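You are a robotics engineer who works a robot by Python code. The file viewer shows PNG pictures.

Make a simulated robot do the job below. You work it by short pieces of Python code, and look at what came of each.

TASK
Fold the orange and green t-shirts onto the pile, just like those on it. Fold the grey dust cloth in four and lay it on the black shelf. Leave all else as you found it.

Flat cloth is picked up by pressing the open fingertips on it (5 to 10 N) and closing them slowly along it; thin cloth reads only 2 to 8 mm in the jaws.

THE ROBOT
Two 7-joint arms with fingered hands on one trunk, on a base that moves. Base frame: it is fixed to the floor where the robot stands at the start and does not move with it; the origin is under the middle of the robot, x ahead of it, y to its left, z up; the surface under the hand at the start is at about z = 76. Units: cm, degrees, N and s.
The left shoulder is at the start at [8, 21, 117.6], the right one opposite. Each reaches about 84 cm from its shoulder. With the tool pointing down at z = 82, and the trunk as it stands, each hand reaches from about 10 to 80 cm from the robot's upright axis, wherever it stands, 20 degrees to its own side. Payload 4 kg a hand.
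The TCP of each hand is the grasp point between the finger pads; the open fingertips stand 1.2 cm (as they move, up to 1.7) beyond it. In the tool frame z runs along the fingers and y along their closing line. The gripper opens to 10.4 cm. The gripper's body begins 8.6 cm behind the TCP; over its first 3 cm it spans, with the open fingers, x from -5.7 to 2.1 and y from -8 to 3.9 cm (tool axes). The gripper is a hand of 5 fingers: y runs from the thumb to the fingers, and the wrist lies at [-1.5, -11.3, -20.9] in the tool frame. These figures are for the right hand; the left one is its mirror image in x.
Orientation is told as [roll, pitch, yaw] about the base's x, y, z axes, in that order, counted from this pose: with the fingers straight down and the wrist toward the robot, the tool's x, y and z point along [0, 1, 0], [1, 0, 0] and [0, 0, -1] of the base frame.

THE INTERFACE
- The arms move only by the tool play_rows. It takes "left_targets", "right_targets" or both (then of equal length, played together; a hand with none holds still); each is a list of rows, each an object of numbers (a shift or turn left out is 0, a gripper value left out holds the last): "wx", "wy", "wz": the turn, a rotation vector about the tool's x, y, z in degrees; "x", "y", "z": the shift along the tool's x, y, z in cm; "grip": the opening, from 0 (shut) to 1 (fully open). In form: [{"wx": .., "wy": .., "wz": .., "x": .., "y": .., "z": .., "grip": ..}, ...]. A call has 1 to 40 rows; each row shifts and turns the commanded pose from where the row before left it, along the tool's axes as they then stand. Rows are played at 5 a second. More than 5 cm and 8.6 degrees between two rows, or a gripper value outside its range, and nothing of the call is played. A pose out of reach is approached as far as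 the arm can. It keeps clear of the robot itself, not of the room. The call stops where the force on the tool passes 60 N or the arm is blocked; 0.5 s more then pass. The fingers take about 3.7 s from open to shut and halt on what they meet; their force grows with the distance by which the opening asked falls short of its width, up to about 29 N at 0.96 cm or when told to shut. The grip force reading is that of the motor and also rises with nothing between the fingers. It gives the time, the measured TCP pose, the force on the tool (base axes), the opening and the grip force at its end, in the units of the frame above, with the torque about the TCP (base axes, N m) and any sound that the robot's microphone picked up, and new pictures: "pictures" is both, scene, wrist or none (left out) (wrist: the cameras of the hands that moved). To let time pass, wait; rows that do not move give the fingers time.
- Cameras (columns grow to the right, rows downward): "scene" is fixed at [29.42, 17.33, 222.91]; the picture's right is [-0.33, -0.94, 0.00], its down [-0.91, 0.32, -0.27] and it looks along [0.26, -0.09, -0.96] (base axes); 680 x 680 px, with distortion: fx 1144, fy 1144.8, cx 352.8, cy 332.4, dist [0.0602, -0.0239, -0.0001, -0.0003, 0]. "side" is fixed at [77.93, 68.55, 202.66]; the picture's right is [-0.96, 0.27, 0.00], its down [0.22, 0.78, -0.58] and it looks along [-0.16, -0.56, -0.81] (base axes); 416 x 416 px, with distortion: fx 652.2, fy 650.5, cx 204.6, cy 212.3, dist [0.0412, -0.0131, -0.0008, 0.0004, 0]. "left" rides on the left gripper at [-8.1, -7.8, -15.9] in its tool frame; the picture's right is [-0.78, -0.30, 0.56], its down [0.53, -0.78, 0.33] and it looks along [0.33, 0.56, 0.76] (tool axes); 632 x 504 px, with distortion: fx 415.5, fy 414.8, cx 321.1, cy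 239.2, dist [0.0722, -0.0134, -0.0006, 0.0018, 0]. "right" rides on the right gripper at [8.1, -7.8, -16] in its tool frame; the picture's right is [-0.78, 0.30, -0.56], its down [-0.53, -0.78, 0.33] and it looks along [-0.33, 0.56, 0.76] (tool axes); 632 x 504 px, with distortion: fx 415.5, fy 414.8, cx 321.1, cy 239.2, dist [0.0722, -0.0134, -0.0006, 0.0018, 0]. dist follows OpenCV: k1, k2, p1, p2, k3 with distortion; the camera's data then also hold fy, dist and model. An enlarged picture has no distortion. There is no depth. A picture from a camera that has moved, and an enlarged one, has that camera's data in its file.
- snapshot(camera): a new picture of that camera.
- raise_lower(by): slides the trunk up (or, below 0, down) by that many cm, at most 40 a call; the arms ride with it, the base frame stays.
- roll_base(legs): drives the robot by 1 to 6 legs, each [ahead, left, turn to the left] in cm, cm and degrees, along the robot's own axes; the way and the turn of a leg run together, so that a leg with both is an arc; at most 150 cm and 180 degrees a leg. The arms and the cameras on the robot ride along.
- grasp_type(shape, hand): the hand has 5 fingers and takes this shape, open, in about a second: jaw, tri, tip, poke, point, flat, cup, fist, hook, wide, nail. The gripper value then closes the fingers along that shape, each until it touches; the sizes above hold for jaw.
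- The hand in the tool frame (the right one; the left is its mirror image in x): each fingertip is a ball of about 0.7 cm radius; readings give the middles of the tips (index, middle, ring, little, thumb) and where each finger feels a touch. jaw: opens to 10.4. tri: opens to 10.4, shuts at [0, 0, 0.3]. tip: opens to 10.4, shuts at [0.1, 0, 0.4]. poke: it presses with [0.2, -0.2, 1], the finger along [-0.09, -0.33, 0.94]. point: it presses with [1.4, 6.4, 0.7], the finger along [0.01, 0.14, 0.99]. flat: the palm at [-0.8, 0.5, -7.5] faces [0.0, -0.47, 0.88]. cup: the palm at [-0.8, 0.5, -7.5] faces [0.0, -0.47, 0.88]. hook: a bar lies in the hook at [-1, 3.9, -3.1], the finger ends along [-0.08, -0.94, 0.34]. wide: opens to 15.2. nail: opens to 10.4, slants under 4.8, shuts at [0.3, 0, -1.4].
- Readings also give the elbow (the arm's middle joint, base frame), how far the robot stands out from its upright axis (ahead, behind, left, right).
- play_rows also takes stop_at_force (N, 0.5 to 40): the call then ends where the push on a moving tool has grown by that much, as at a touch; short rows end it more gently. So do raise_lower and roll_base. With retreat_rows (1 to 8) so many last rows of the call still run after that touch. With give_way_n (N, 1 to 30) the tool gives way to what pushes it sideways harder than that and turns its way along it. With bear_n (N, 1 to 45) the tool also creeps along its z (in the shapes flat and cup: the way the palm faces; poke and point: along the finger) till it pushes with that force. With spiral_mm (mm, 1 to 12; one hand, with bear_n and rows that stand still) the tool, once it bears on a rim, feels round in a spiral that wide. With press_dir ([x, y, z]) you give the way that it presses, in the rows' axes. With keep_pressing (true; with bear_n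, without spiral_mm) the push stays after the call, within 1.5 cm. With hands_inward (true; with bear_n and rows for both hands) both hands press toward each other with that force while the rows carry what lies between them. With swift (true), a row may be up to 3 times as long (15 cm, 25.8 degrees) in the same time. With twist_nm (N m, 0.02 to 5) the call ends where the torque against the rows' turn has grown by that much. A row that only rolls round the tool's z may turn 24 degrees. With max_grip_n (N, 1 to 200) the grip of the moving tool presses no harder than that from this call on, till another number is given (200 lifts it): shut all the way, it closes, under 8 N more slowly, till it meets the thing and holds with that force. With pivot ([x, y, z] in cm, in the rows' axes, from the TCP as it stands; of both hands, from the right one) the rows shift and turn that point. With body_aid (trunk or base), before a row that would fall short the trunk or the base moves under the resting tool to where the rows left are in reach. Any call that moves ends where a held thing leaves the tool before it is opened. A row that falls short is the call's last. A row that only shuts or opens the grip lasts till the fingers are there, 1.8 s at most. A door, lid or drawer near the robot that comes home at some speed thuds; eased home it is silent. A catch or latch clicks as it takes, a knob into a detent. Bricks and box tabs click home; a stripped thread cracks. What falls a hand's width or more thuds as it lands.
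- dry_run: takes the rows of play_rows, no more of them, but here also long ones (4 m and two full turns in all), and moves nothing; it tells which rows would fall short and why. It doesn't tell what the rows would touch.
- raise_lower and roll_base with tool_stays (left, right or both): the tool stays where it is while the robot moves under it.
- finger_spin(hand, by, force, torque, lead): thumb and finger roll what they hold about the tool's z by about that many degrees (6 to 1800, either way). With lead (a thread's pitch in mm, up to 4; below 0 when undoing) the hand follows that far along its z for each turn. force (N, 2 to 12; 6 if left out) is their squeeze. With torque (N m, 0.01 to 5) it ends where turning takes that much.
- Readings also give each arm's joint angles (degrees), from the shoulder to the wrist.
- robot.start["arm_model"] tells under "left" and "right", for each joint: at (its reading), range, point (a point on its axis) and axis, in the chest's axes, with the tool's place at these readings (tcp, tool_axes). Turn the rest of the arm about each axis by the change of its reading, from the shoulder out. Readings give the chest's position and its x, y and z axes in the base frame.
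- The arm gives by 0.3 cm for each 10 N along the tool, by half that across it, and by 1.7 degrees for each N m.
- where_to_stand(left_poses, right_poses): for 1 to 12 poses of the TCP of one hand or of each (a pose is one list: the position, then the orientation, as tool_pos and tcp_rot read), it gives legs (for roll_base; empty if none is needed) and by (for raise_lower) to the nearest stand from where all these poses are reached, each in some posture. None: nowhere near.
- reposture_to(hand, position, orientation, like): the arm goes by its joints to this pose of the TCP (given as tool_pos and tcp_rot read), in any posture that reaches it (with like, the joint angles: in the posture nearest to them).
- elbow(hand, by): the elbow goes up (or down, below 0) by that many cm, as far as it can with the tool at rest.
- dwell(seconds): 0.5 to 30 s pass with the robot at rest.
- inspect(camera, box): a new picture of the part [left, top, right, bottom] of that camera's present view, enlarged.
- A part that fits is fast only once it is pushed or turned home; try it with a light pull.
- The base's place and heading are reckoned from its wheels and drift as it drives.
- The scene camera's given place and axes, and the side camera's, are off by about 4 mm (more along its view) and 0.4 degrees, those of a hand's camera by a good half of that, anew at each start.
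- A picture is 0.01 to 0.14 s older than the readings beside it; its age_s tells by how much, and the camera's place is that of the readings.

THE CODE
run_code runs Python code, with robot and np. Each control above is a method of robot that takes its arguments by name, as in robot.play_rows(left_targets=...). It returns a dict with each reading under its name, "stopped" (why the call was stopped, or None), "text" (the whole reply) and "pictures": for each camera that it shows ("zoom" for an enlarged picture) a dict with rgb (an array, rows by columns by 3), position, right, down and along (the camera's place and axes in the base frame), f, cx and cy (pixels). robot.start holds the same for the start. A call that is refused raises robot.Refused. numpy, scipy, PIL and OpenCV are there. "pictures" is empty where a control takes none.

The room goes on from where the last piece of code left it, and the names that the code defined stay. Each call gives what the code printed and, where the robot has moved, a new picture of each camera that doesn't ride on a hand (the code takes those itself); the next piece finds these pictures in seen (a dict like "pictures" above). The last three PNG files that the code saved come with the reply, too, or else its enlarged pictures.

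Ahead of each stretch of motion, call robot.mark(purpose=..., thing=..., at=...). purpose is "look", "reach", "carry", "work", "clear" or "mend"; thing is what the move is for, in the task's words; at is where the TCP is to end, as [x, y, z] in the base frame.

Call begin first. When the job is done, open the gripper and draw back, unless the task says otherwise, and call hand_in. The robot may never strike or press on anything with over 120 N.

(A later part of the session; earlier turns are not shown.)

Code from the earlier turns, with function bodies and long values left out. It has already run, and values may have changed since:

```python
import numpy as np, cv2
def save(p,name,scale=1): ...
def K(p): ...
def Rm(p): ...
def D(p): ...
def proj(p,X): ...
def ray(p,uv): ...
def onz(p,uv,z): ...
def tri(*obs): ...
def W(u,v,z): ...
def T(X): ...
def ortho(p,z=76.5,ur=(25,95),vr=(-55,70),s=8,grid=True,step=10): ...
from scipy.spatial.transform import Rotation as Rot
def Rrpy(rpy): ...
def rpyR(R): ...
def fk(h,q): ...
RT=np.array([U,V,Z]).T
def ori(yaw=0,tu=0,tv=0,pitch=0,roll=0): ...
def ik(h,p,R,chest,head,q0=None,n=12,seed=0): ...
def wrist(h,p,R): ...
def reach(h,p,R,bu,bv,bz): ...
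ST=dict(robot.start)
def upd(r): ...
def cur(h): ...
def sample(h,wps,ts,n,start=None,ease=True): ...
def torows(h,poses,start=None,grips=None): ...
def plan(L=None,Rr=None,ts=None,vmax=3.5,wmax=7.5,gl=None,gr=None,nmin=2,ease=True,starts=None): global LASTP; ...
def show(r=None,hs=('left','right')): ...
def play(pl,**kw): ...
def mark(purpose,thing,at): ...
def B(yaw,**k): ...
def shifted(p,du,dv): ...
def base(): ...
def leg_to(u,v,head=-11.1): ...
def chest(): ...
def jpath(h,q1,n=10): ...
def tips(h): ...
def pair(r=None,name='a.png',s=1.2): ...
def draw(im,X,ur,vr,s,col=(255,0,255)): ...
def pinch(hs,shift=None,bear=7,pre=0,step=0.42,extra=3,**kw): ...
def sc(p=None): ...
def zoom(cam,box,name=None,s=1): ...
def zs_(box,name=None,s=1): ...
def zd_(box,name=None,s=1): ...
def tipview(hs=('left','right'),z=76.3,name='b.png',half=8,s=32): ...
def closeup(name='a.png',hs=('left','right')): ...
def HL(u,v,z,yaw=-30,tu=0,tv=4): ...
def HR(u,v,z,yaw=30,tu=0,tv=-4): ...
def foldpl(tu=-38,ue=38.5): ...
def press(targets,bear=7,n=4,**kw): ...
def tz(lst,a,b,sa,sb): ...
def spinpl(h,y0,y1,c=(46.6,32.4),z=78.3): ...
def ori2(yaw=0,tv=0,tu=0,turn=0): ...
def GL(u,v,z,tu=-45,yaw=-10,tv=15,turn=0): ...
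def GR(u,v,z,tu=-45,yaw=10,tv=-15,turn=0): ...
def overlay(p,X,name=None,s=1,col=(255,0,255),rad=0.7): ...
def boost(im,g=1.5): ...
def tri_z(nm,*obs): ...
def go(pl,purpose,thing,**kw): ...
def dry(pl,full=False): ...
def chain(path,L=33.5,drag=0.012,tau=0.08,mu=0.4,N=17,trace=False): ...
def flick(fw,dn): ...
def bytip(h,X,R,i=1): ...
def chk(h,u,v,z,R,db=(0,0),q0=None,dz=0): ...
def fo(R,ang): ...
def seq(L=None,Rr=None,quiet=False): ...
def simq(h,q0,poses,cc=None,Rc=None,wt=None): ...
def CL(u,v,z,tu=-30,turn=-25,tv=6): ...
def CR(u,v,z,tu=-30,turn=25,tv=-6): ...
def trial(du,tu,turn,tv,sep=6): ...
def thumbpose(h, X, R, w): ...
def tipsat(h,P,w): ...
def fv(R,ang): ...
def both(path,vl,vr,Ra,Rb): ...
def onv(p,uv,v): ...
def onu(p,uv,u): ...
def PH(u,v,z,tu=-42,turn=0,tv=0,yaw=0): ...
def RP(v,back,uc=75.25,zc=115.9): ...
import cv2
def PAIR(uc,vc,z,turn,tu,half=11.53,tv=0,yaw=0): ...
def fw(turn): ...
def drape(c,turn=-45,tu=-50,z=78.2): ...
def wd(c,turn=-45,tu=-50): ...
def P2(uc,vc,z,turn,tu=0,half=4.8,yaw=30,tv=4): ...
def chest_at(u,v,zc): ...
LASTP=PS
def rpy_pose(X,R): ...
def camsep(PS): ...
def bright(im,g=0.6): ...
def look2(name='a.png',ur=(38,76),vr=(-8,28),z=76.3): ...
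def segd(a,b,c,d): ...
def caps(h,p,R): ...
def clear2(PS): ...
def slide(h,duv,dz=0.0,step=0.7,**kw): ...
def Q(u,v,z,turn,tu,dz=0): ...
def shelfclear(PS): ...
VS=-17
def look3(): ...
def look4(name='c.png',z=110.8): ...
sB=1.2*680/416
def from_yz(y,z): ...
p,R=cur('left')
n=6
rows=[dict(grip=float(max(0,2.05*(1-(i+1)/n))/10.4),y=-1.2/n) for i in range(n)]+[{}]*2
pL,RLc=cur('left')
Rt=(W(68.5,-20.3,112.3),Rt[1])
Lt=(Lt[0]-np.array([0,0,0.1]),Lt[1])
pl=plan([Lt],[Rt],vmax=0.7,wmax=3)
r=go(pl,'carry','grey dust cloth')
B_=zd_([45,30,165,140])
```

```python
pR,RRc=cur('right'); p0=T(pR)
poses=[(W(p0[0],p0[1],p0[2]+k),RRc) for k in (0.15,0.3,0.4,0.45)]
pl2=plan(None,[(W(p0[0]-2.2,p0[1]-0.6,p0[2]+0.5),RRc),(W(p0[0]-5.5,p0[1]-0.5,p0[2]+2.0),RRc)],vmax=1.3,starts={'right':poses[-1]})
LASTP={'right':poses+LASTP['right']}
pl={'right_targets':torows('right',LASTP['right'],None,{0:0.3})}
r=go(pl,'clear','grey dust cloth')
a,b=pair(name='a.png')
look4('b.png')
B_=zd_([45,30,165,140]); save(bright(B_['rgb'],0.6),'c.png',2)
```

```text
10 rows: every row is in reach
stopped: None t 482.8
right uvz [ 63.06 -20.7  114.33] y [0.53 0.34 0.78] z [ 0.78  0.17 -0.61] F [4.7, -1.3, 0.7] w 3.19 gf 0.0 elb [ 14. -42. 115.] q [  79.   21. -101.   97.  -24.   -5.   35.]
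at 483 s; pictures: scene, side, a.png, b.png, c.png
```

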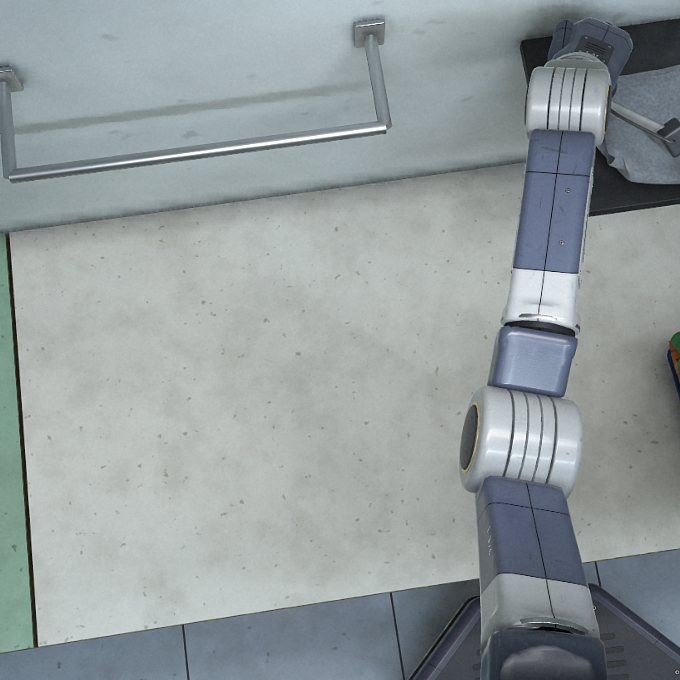

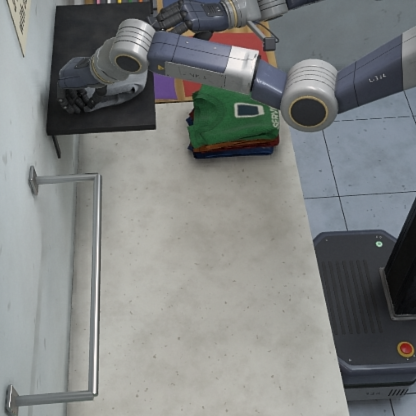

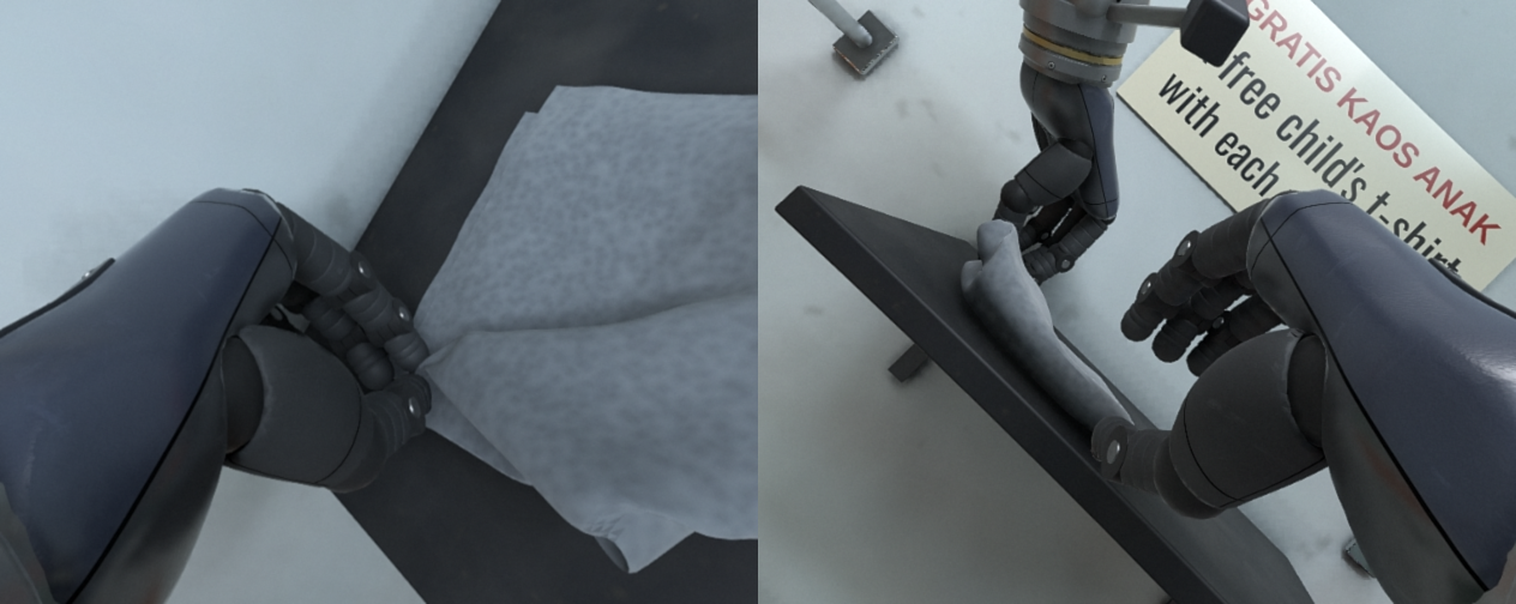

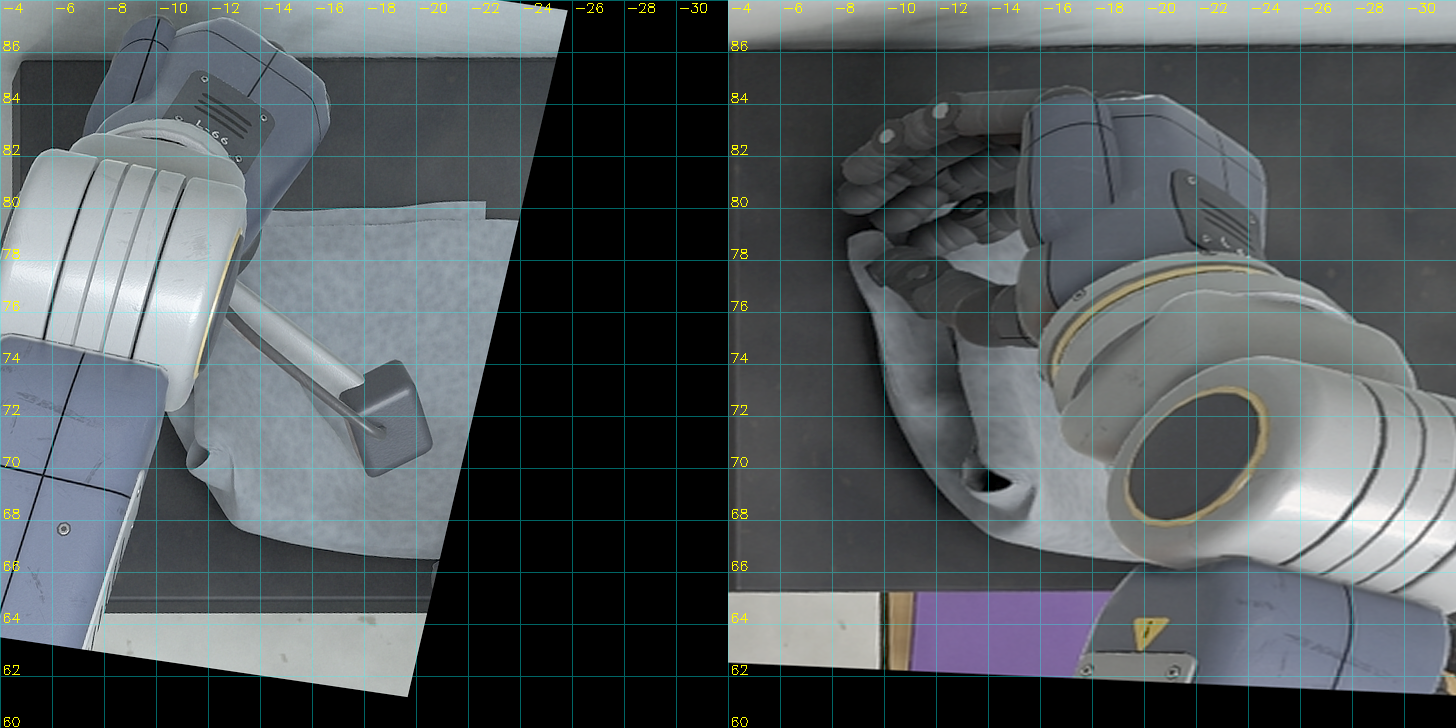

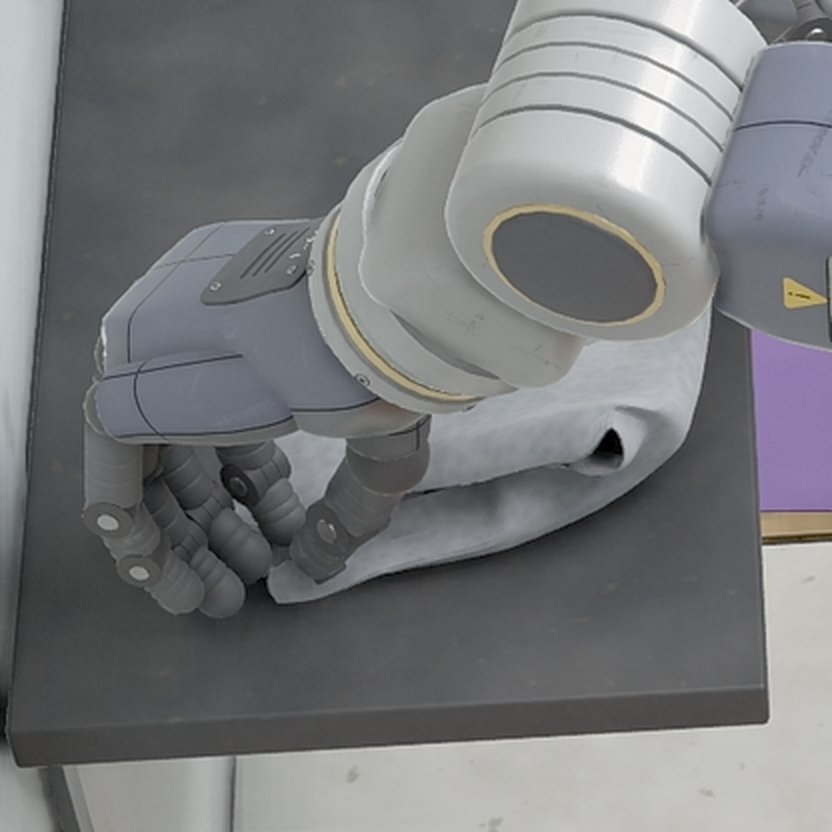

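```python
A=zs_([570,100,680,210]); B_=zd_([90,55,160,125])
save(np.hstack([bright(A['rgb'],0.7),bright(cv2.resize(B_['rgb'],(680,680)),0.7)]),'a.png',1.2)
Lz=zoom('left',[420,370,600,504]); Rz=zoom('right',[140,150,320,380])
save(np.hstack([bright(Lz['rgb'],0.5),bright(Rz['rgb'],0.5)]),'b.png',1.25)
```

```text
at 483 s; pictures: a.png, b.png
```

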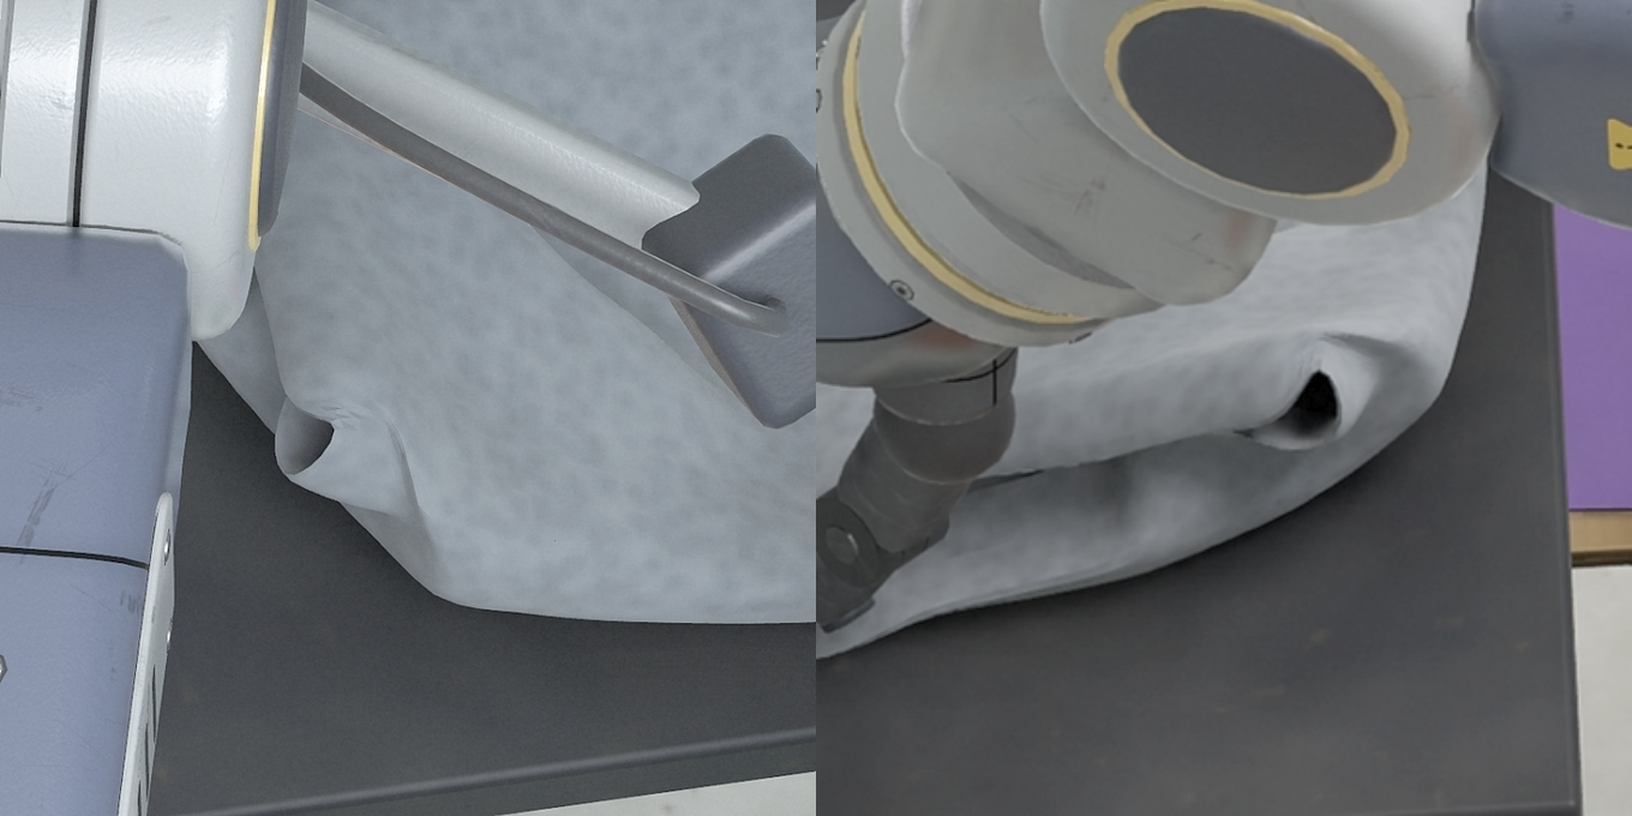

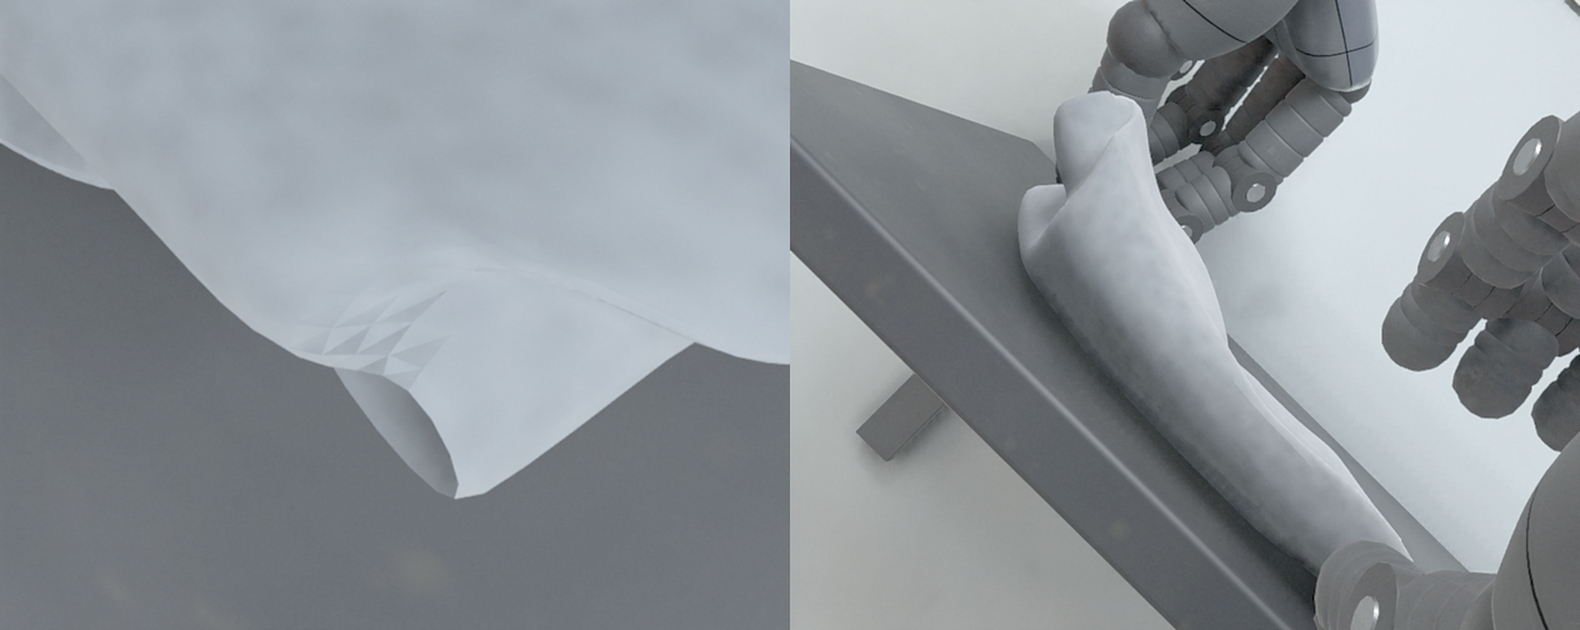

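```python
tz([('lip',(300,475),(1315-816,447)),('knot top',(333,428),(1322-816,372)),('base',(415,512),(1395-816,350))],A,B_,1.2,sB)
tipP=np.array([68.7,-11.0,113.9])
for turn,tu in [(10,-50),(0,-50),(-10,-50),(-15,-45)]:
    Rk=ori2(0,0,tu,turn); zc=RT.T@Rk[:,2]
    Pg=(W(*(tipP+np.array([0.5,-0.5,-0.5]))),Rk); Pa=(W(*(tipP+np.array([0.5,-0.5,-0.5])-zc*3.5)),Rk); Pe=(W(66.7,-10,112.2),Rk)
    print(turn,tu,[round(float(clear2({'left':[cur('left')],'right':[P]})),1) for P in (Pa,Pg,Pe)],tipsat('right',Pg,3.2).round(1).tolist(),seq(None,[Pa,Pg,Pe],quiet=True)[:150])
```

```text
lip [ 69.25 -10.91 112.71] [0.12, 0.12]
knot top [ 69.06 -10.93 114.46] [0.02, 0.02]
base [ 67.88 -11.96 113.9 ] [0.01, 0.01]
10 -50 [1.0, 2.0, 3.4] [[70.9, -10.6, 114.9], [71.1, -12.3, 114.9], [67.9, -11.7, 111.4]] every row is in reach
0 -50 [1.0, 2.0, 3.6] [[71.0, -10.9, 114.9], [71.0, -12.6, 114.9], [67.8, -11.5, 111.4]] every row is in reach
-10 -50 [1.1, 2.0, 3.9] [[71.1, -11.2, 114.9], [70.8, -12.9, 114.9], [67.9, -11.3, 111.4]] every row is in reach
-15 -45 [0.2, 1.5, 3.6] [[71.2, -11.4, 114.7], [70.8, -13.1, 114.7], [67.7, -11.1, 111.5]] every row is in reach
at 483 s; pictures: scene, side
```

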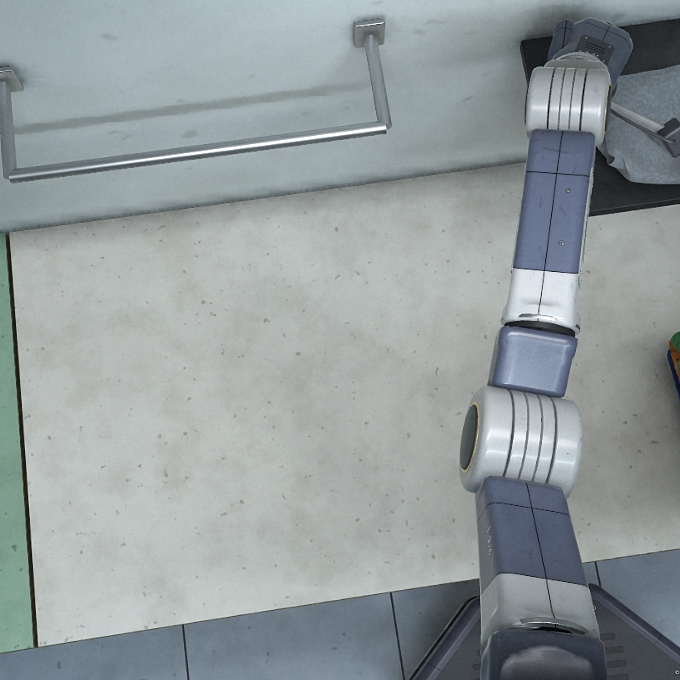

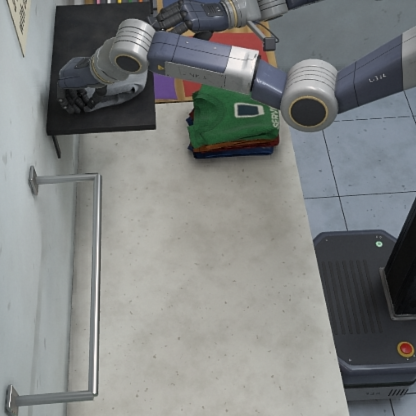

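```python
pL,RLc=cur('left'); C0=pL+RLc@np.array([-0.1,-0.9,1.0])   # thumb contact
def tiltL(pitch,lean,dw):
    Rk=RLc@Rot.from_euler('x',pitch,degrees=True).as_matrix()@Rot.from_euler('y',lean,degrees=True).as_matrix()
    return (C0-Rk@np.array([-0.1,-0.9-dw/2,1.0]),Rk)
for pitch in (10,-10):
  for lean in (6,-6):
    P=tiltL(pitch,lean,1.2); print(pitch,lean,np.round(RT.T@P[1][:,2],2),tipsat('left',P,1.4).round(2).tolist())
```

```text
10 6 [-0.01  0.15 -0.99] [[79.92, -11.96, 110.4], [80.83, -10.54, 110.62], [77.79, -9.95, 110.88]]
10 -6 [-0.12 -0.02 -0.99] [[79.99, -11.86, 110.51], [80.88, -10.42, 110.37], [77.87, -9.82, 110.86]]
-10 6 [ 0.29 -0.03 -0.96] [[79.67, -11.83, 111.39], [80.53, -10.38, 111.6], [77.57, -9.81, 110.85]]
-10 -6 [ 0.18 -0.21 -0.96] [[79.72, -11.72, 111.49], [80.65, -10.3, 111.36], [77.66, -9.68, 110.84]]
at 483 s; pictures: none, as the robot has not moved
```

```python
PLt=tiltL(-10,-6,1.0); PLt=(PLt[0]+np.array([0,0,0.03]),PLt[1])
print('wall',max(T(x)[0]+r for a_,b_,r in caps('left',*PLt) for x in (a_,b_)), 'before',max(T(x)[0]+r for a_,b_,r in caps('left',pL,RLc) for x in (a_,b_)))
Rk=ori2(0,0,-60,0)
Pa=(W(64,-12.2,114.1),Rk); Pg=(W(68.7,-11.7,113.6),Rk); Pe=(W(66.0,-10.2,112.2),Rk)
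print([round(float(clear2({'left':[PLt],'right':[P]})),1) for P in (cur('right'),Pa,Pg,Pe)],tipsat('right',Pg,3.2).round(1).tolist())
pl=plan([PLt,PLt],[(W(63.2,-16,114.4),Rot.from_matrix([cur('right')[1],Rk]).mean().as_matrix()),Pa],vmax=1.5,wmax=4,gl={0.3:0.14})
print(clear2(LASTP)); r=dry(pl)
```

```text
wall 83.33706298620105 before 83.50986221751273
[9.5, 4.0, 2.9, 4.4] [[70.2, -11.1, 115.4], [70.2, -12.8, 115.4], [67.7, -11.7, 111.4]]
3.967456621990341
8 rows: every row is in reach
at 483 s; pictures: scene, side
```

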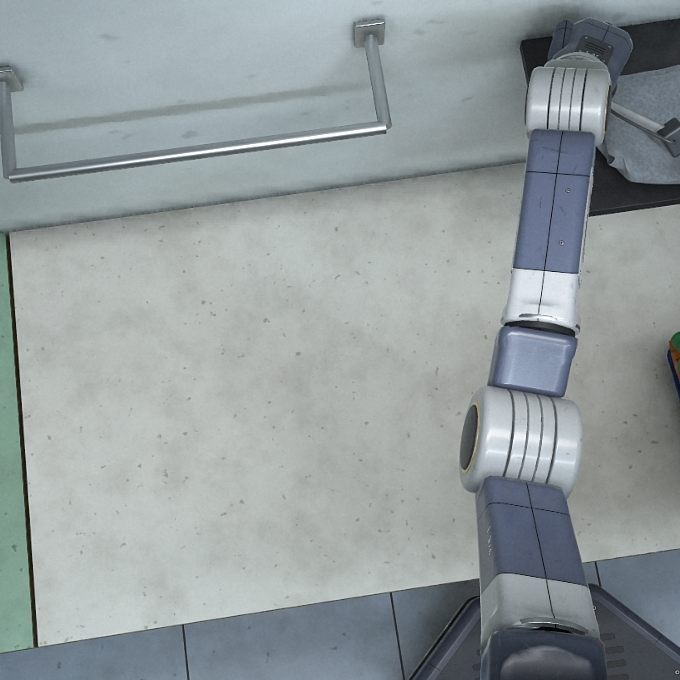

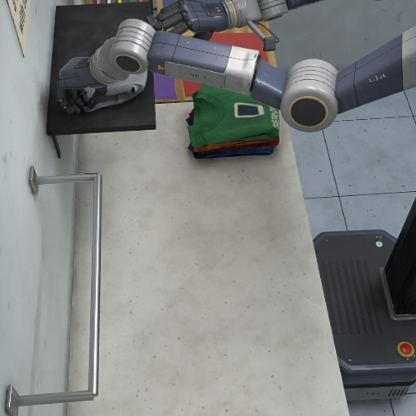

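```python
PLt=tiltL(-10,-6,1.9); PLt=(PLt[0]+np.array([0,0,0.08]),PLt[1]); PLm=tiltL(-6,-4,0.6); PLm=(PLm[0]+np.array([0,0,0.05]),PLm[1])
pl=plan([PLm,PLt],[(W(63.2,-16,114.4),Rot.from_matrix([cur('right')[1],Rk]).mean().as_matrix()),Pa],ts=[0.5,1],vmax=1.5,wmax=4,gl={0.5:0.14})
r=go(pl,'mend','grey dust cloth')
print(np.round([T(x) for x in tips('left')],2), r.get('left_touch'))
a,b=pair(name='a.png')
look4('b.png')
B_=zd_([45,30,165,140]); save(bright(B_['rgb'],0.6),'c.png',2)
```

```text
8 rows: every row is in reach
stopped: None t 485.3
left uvz [ 79.28 -10.49 111.67] y [ 0.82 -0.51  0.27] z [ 0.18 -0.2  -0.96] F [1.4, -1.3, 6.8] w 1.48 gf 0.0 elb [ 38.   7. 124.] q [ -9.  55.  -3.  39.  29. -48. -28.]
right uvz [ 64.06 -12.23 114.04] y [0.5  0.   0.87] z [ 0.87 -0.   -0.5 ] F [3.2, -2.0, 0.7] w 3.2 gf 0.1 elb [ 13. -26. 113.] q [  94.  -11. -119.   83. -119.  -26.  108.]
[[ 80.21 -11.82 111.68]
 [ 81.07 -10.37 111.54]
 [ 82.07  -8.93 111.83]
 [ 82.74  -7.48 112.94]
 [ 78.18 -10.01 110.96]] None
at 485 s; pictures: scene, side, a.png, b.png, c.png
```

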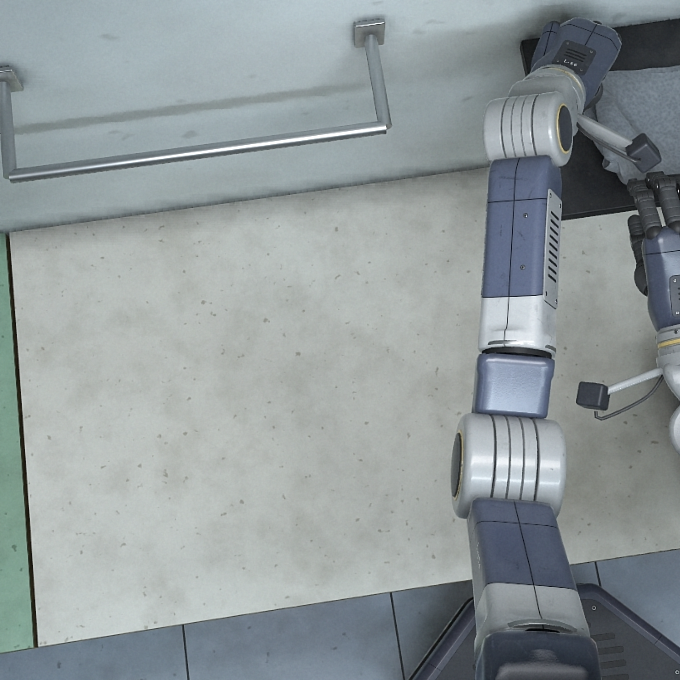

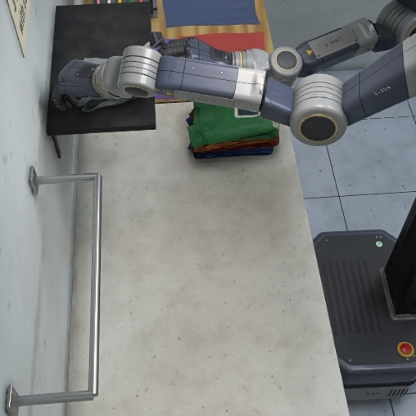

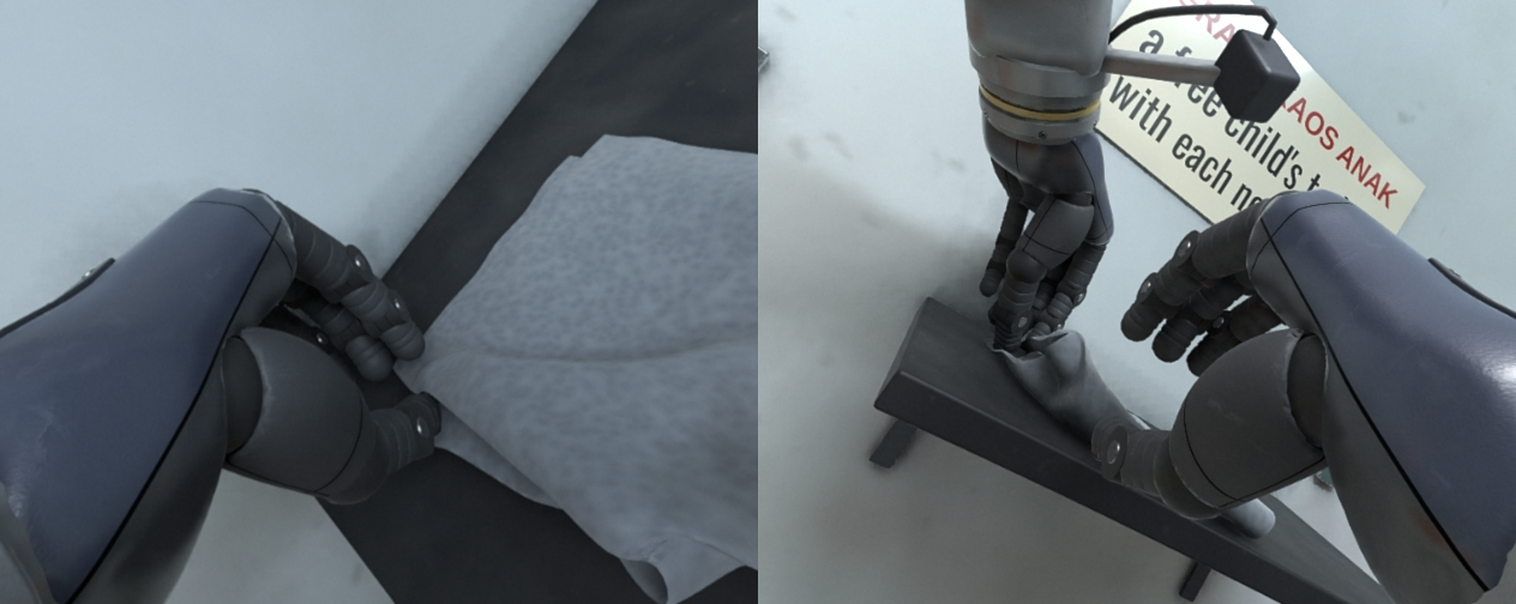

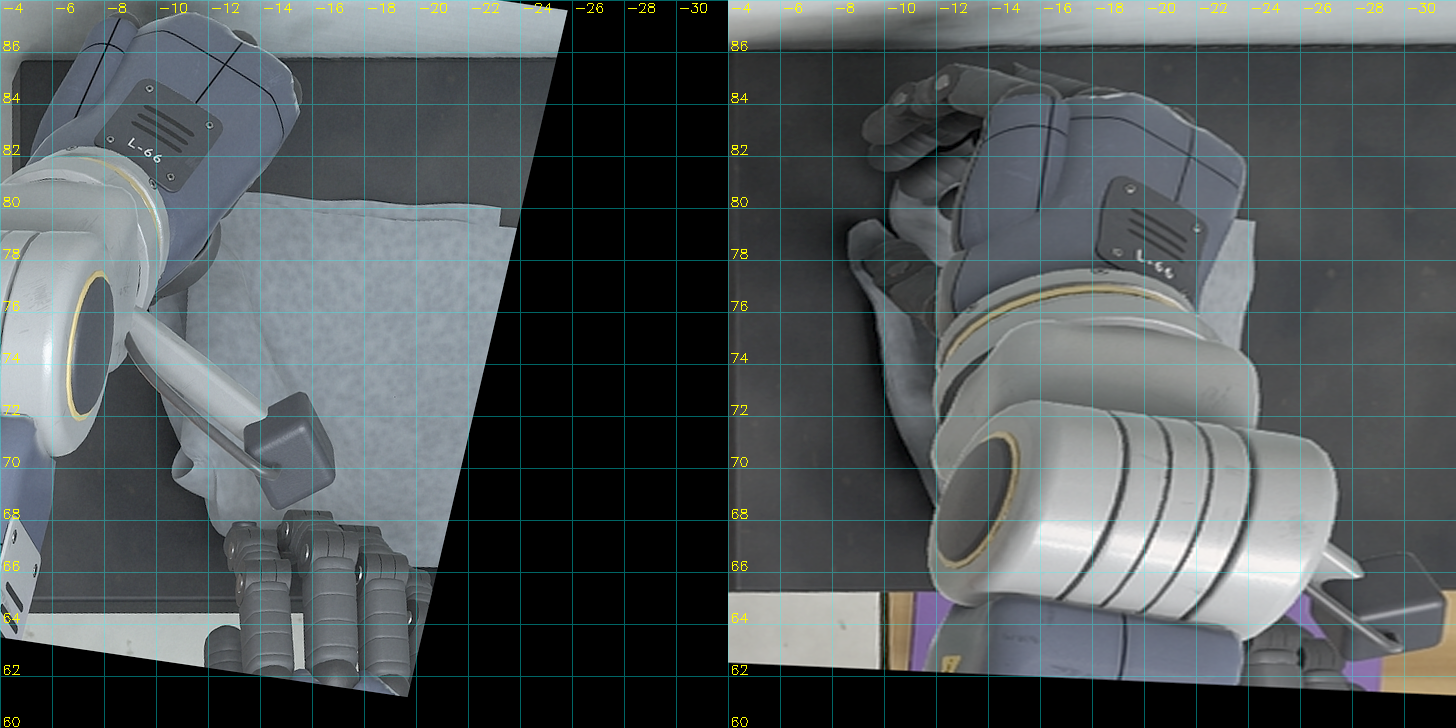

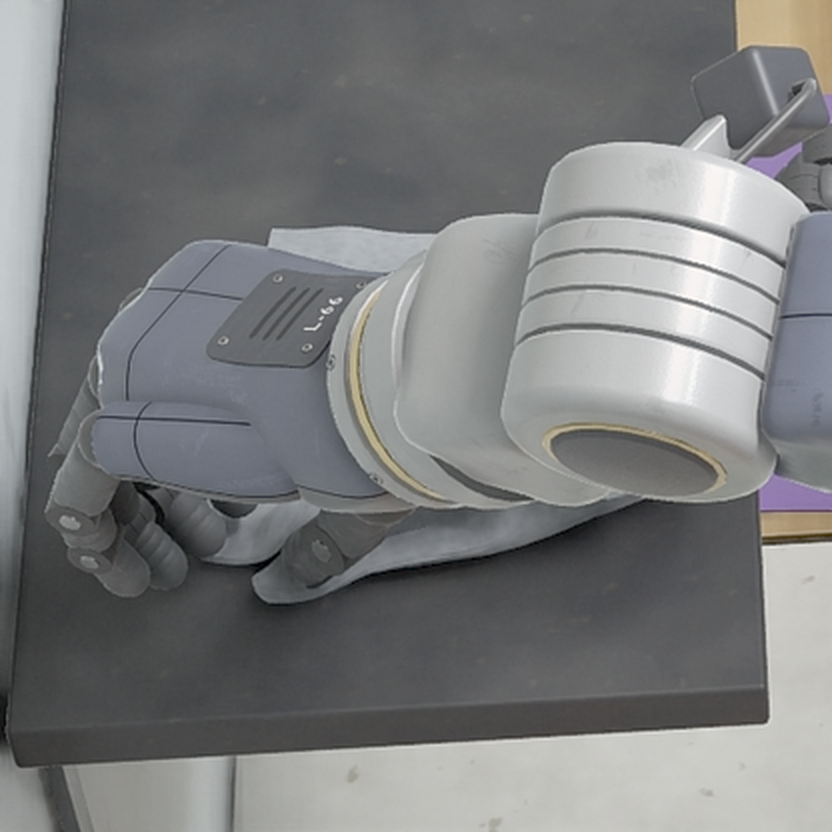

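```python
A=zs_([570,110,670,210]); Rz=zoom('right',[170,240,330,400])
save(np.hstack([bright(cv2.resize(A['rgb'],(630,630)),0.7),bright(cv2.resize(Rz['rgb'],(790,630)),0.5)]),'a.png',1)
print(Rz['rgb'].shape)
```

```text
(504, 632, 3)
at 485 s; pictures: a.png
```

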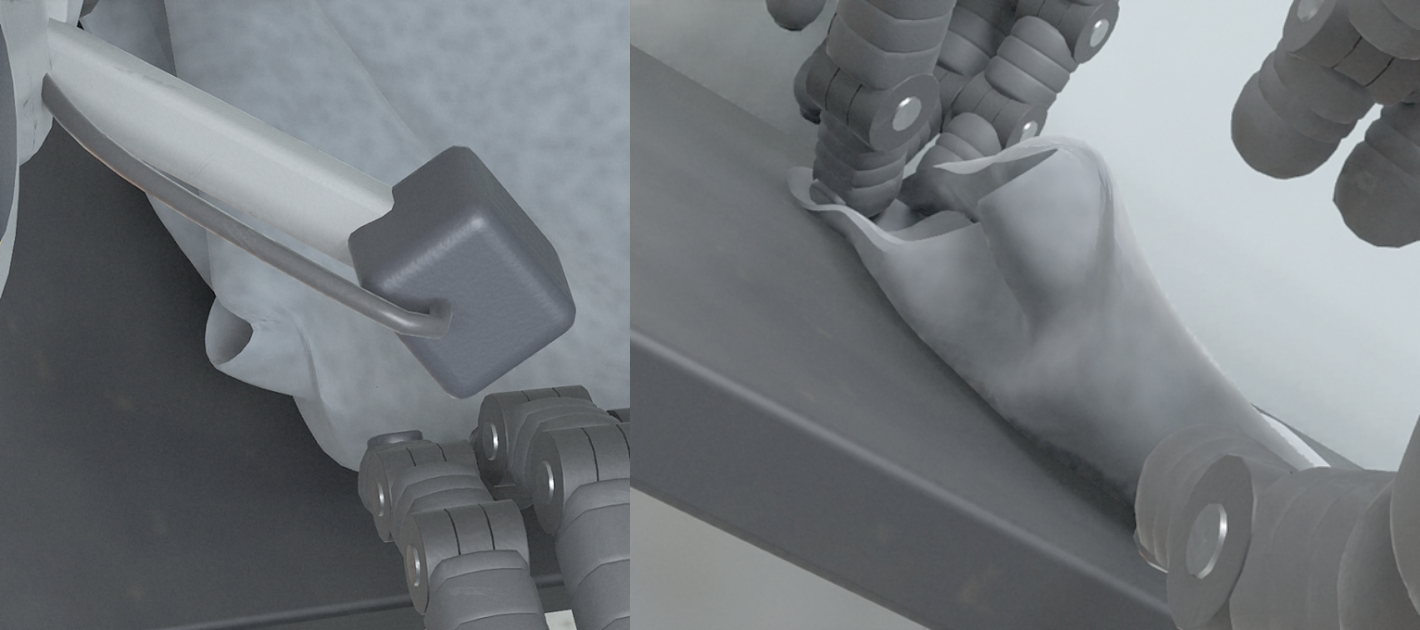

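```python
tz([('lip',(218,367),(980-630,202)),('knot top',(252,325),(1056-630,150)),('base',(297,396),(1033-630,325)),('front',(345,465),(1020-630,400))],A,Rz,630/680,1.25)
```

```text
lip [ 68.7   -9.97 112.89] [0.14, 0.14]
knot top [ 68.9  -10.43 113.99] [0.06, 0.06]
base [ 68.44 -11.47 111.85] [0.14, 0.14]
front [ 67.46 -11.9  111.11] [0.47, 0.47]
at 485 s; pictures: none, as the robot has not moved
```

```python
Pg=(W(68.8,-11.1,113.25),Rk)
pl=plan(None,[(W(67,-11.3,113.8),Rk),Pg],vmax=1.0,gr=0.26)
print(clear2({'right':LASTP['right'],'left':[cur('left')]*len(LASTP['right'])}))
rows=pl['right_targets']+[dict(grip=g) for g in (0.2,0.15,0.1,0.05,0.0)]+[{}]*2
mark('mend','grey dust cloth',Pg[0])
r=play({'right_targets':rows},max_grip_n=8)
print(r['left_contact_force'], ST['right_fingertips'])
a,b=pair(name='a.png')
Rz=zoom('right',[170,200,400,430]); save(bright(Rz['rgb'],0.5),'b.png',1.3)
```

```text
2.965902079237349
stopped: None t 489.8
right uvz [ 68.72 -11.03 113.26] y [ 0.5  -0.    0.87] z [ 0.87 -0.   -0.5 ] F [2.9, 0.5, 0.1] w 1.06 gf 7.7 elb [ 16. -19. 115.] q [ 106.  -24. -117.   72. -152.  -20.  131.]
[0.9, -1.0, 7.0] [[0.66, 0.99, 0.24], [-1.09, 1.17, 0.36], [-2.7, 0.98, 0.08], [-4.3, 1.07, -1.19], [0.06, -0.52, 0.06]]
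at 490 s; pictures: scene, side, a.png, b.png
```

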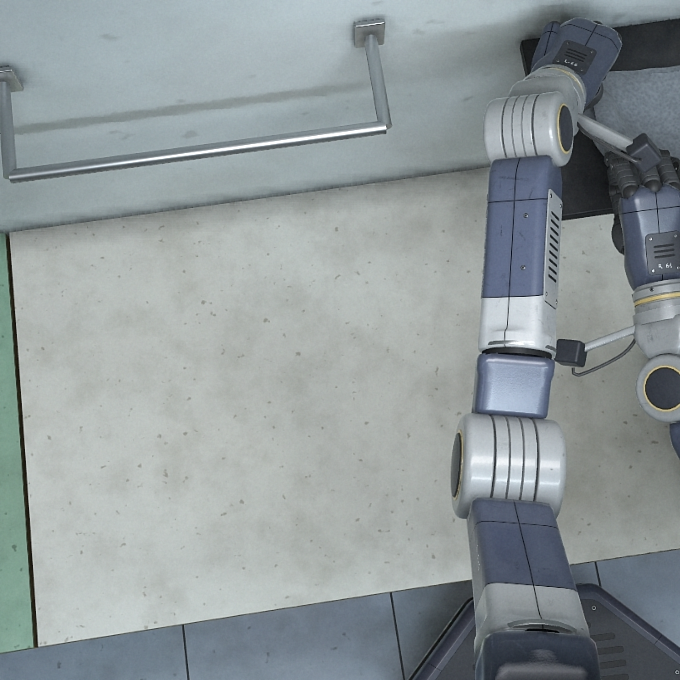

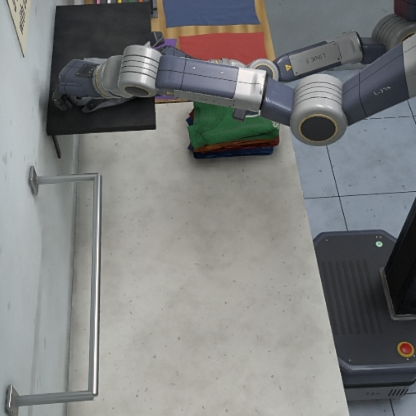

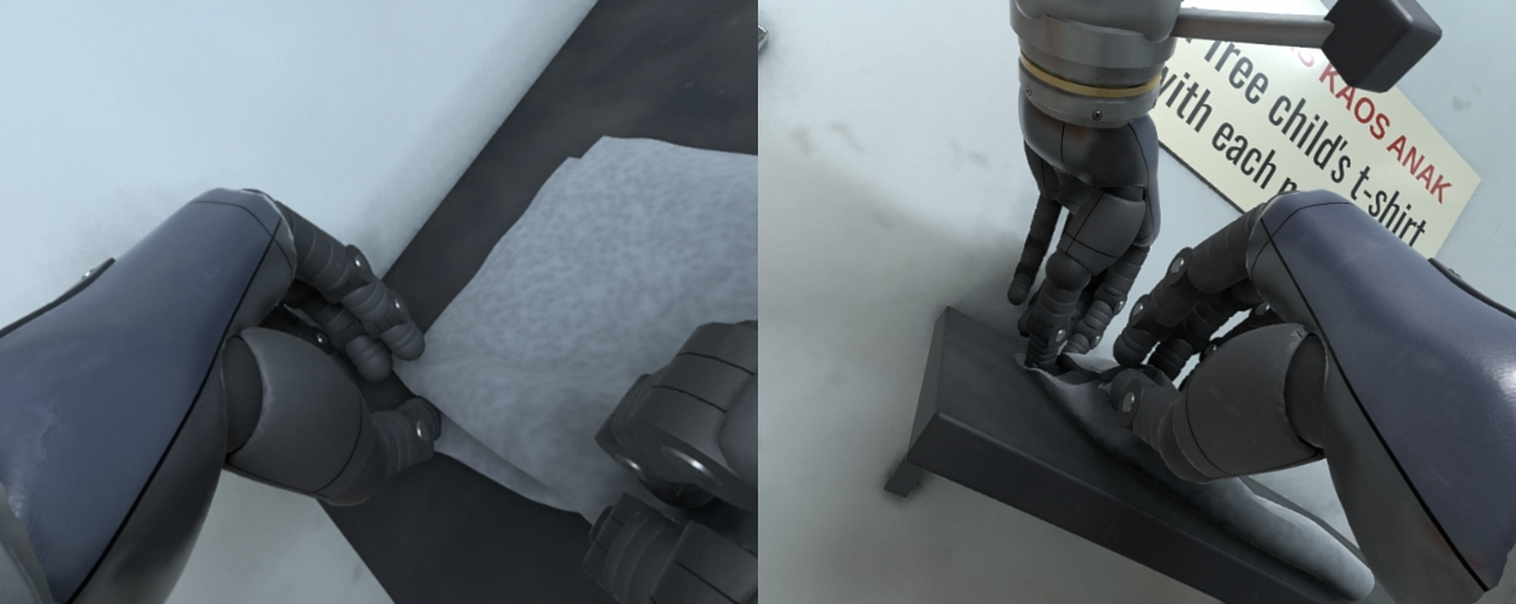

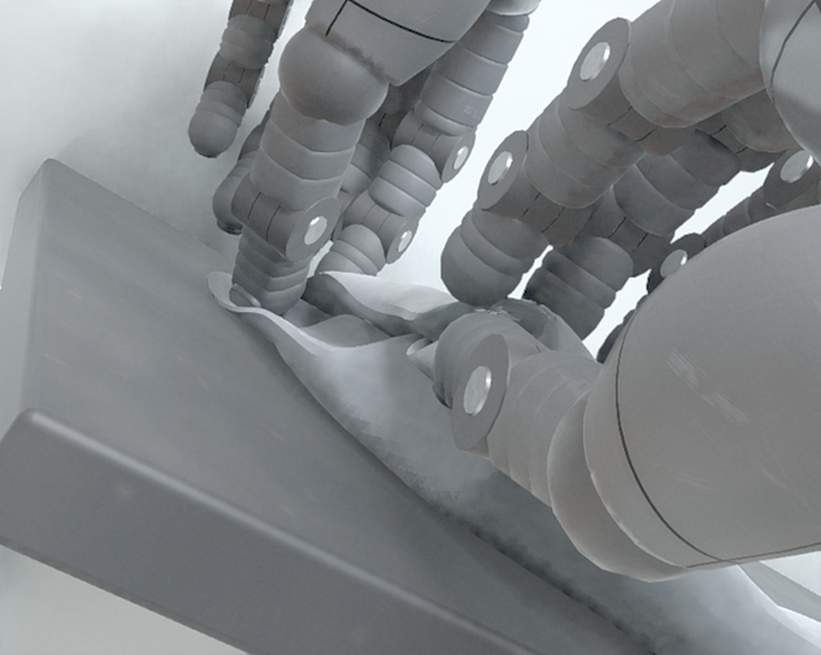

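```python
Pe=(W(66.5,-10.0,112.2),Rk)
pl=plan(None,[Pe],vmax=0.6)
r=go(pl,'mend','grey dust cloth')
print(r['left_contact_force'], ST['right_fingertips'])
a,b=pair(name='a.png')
look4('b.png')
Rz=zoom('right',[170,200,400,430]); save(bright(Rz['rgb'],0.5),'c.png',1.3)
```

```text
6 rows: every row is in reach
stopped: None t 491.5
right uvz [ 66.55 -10.04 112.18] y [0.51 0.   0.86] z [ 0.86 -0.   -0.51] F [4.1, -0.5, 0.5] w 0.95 gf 8.2 elb [ 14. -20. 115.] q [  98.  -22. -112.   73. -149.  -23.  128.]
[1.2, -0.5, 7.3] [[0.66, 0.99, 0.24], [-1.09, 1.17, 0.36], [-2.71, 0.87, 0.11], [-4.31, 1.06, -1.19], [0.01, -0.63, 0.08]]
at 492 s; pictures: scene, side, a.png, b.png, c.png
```

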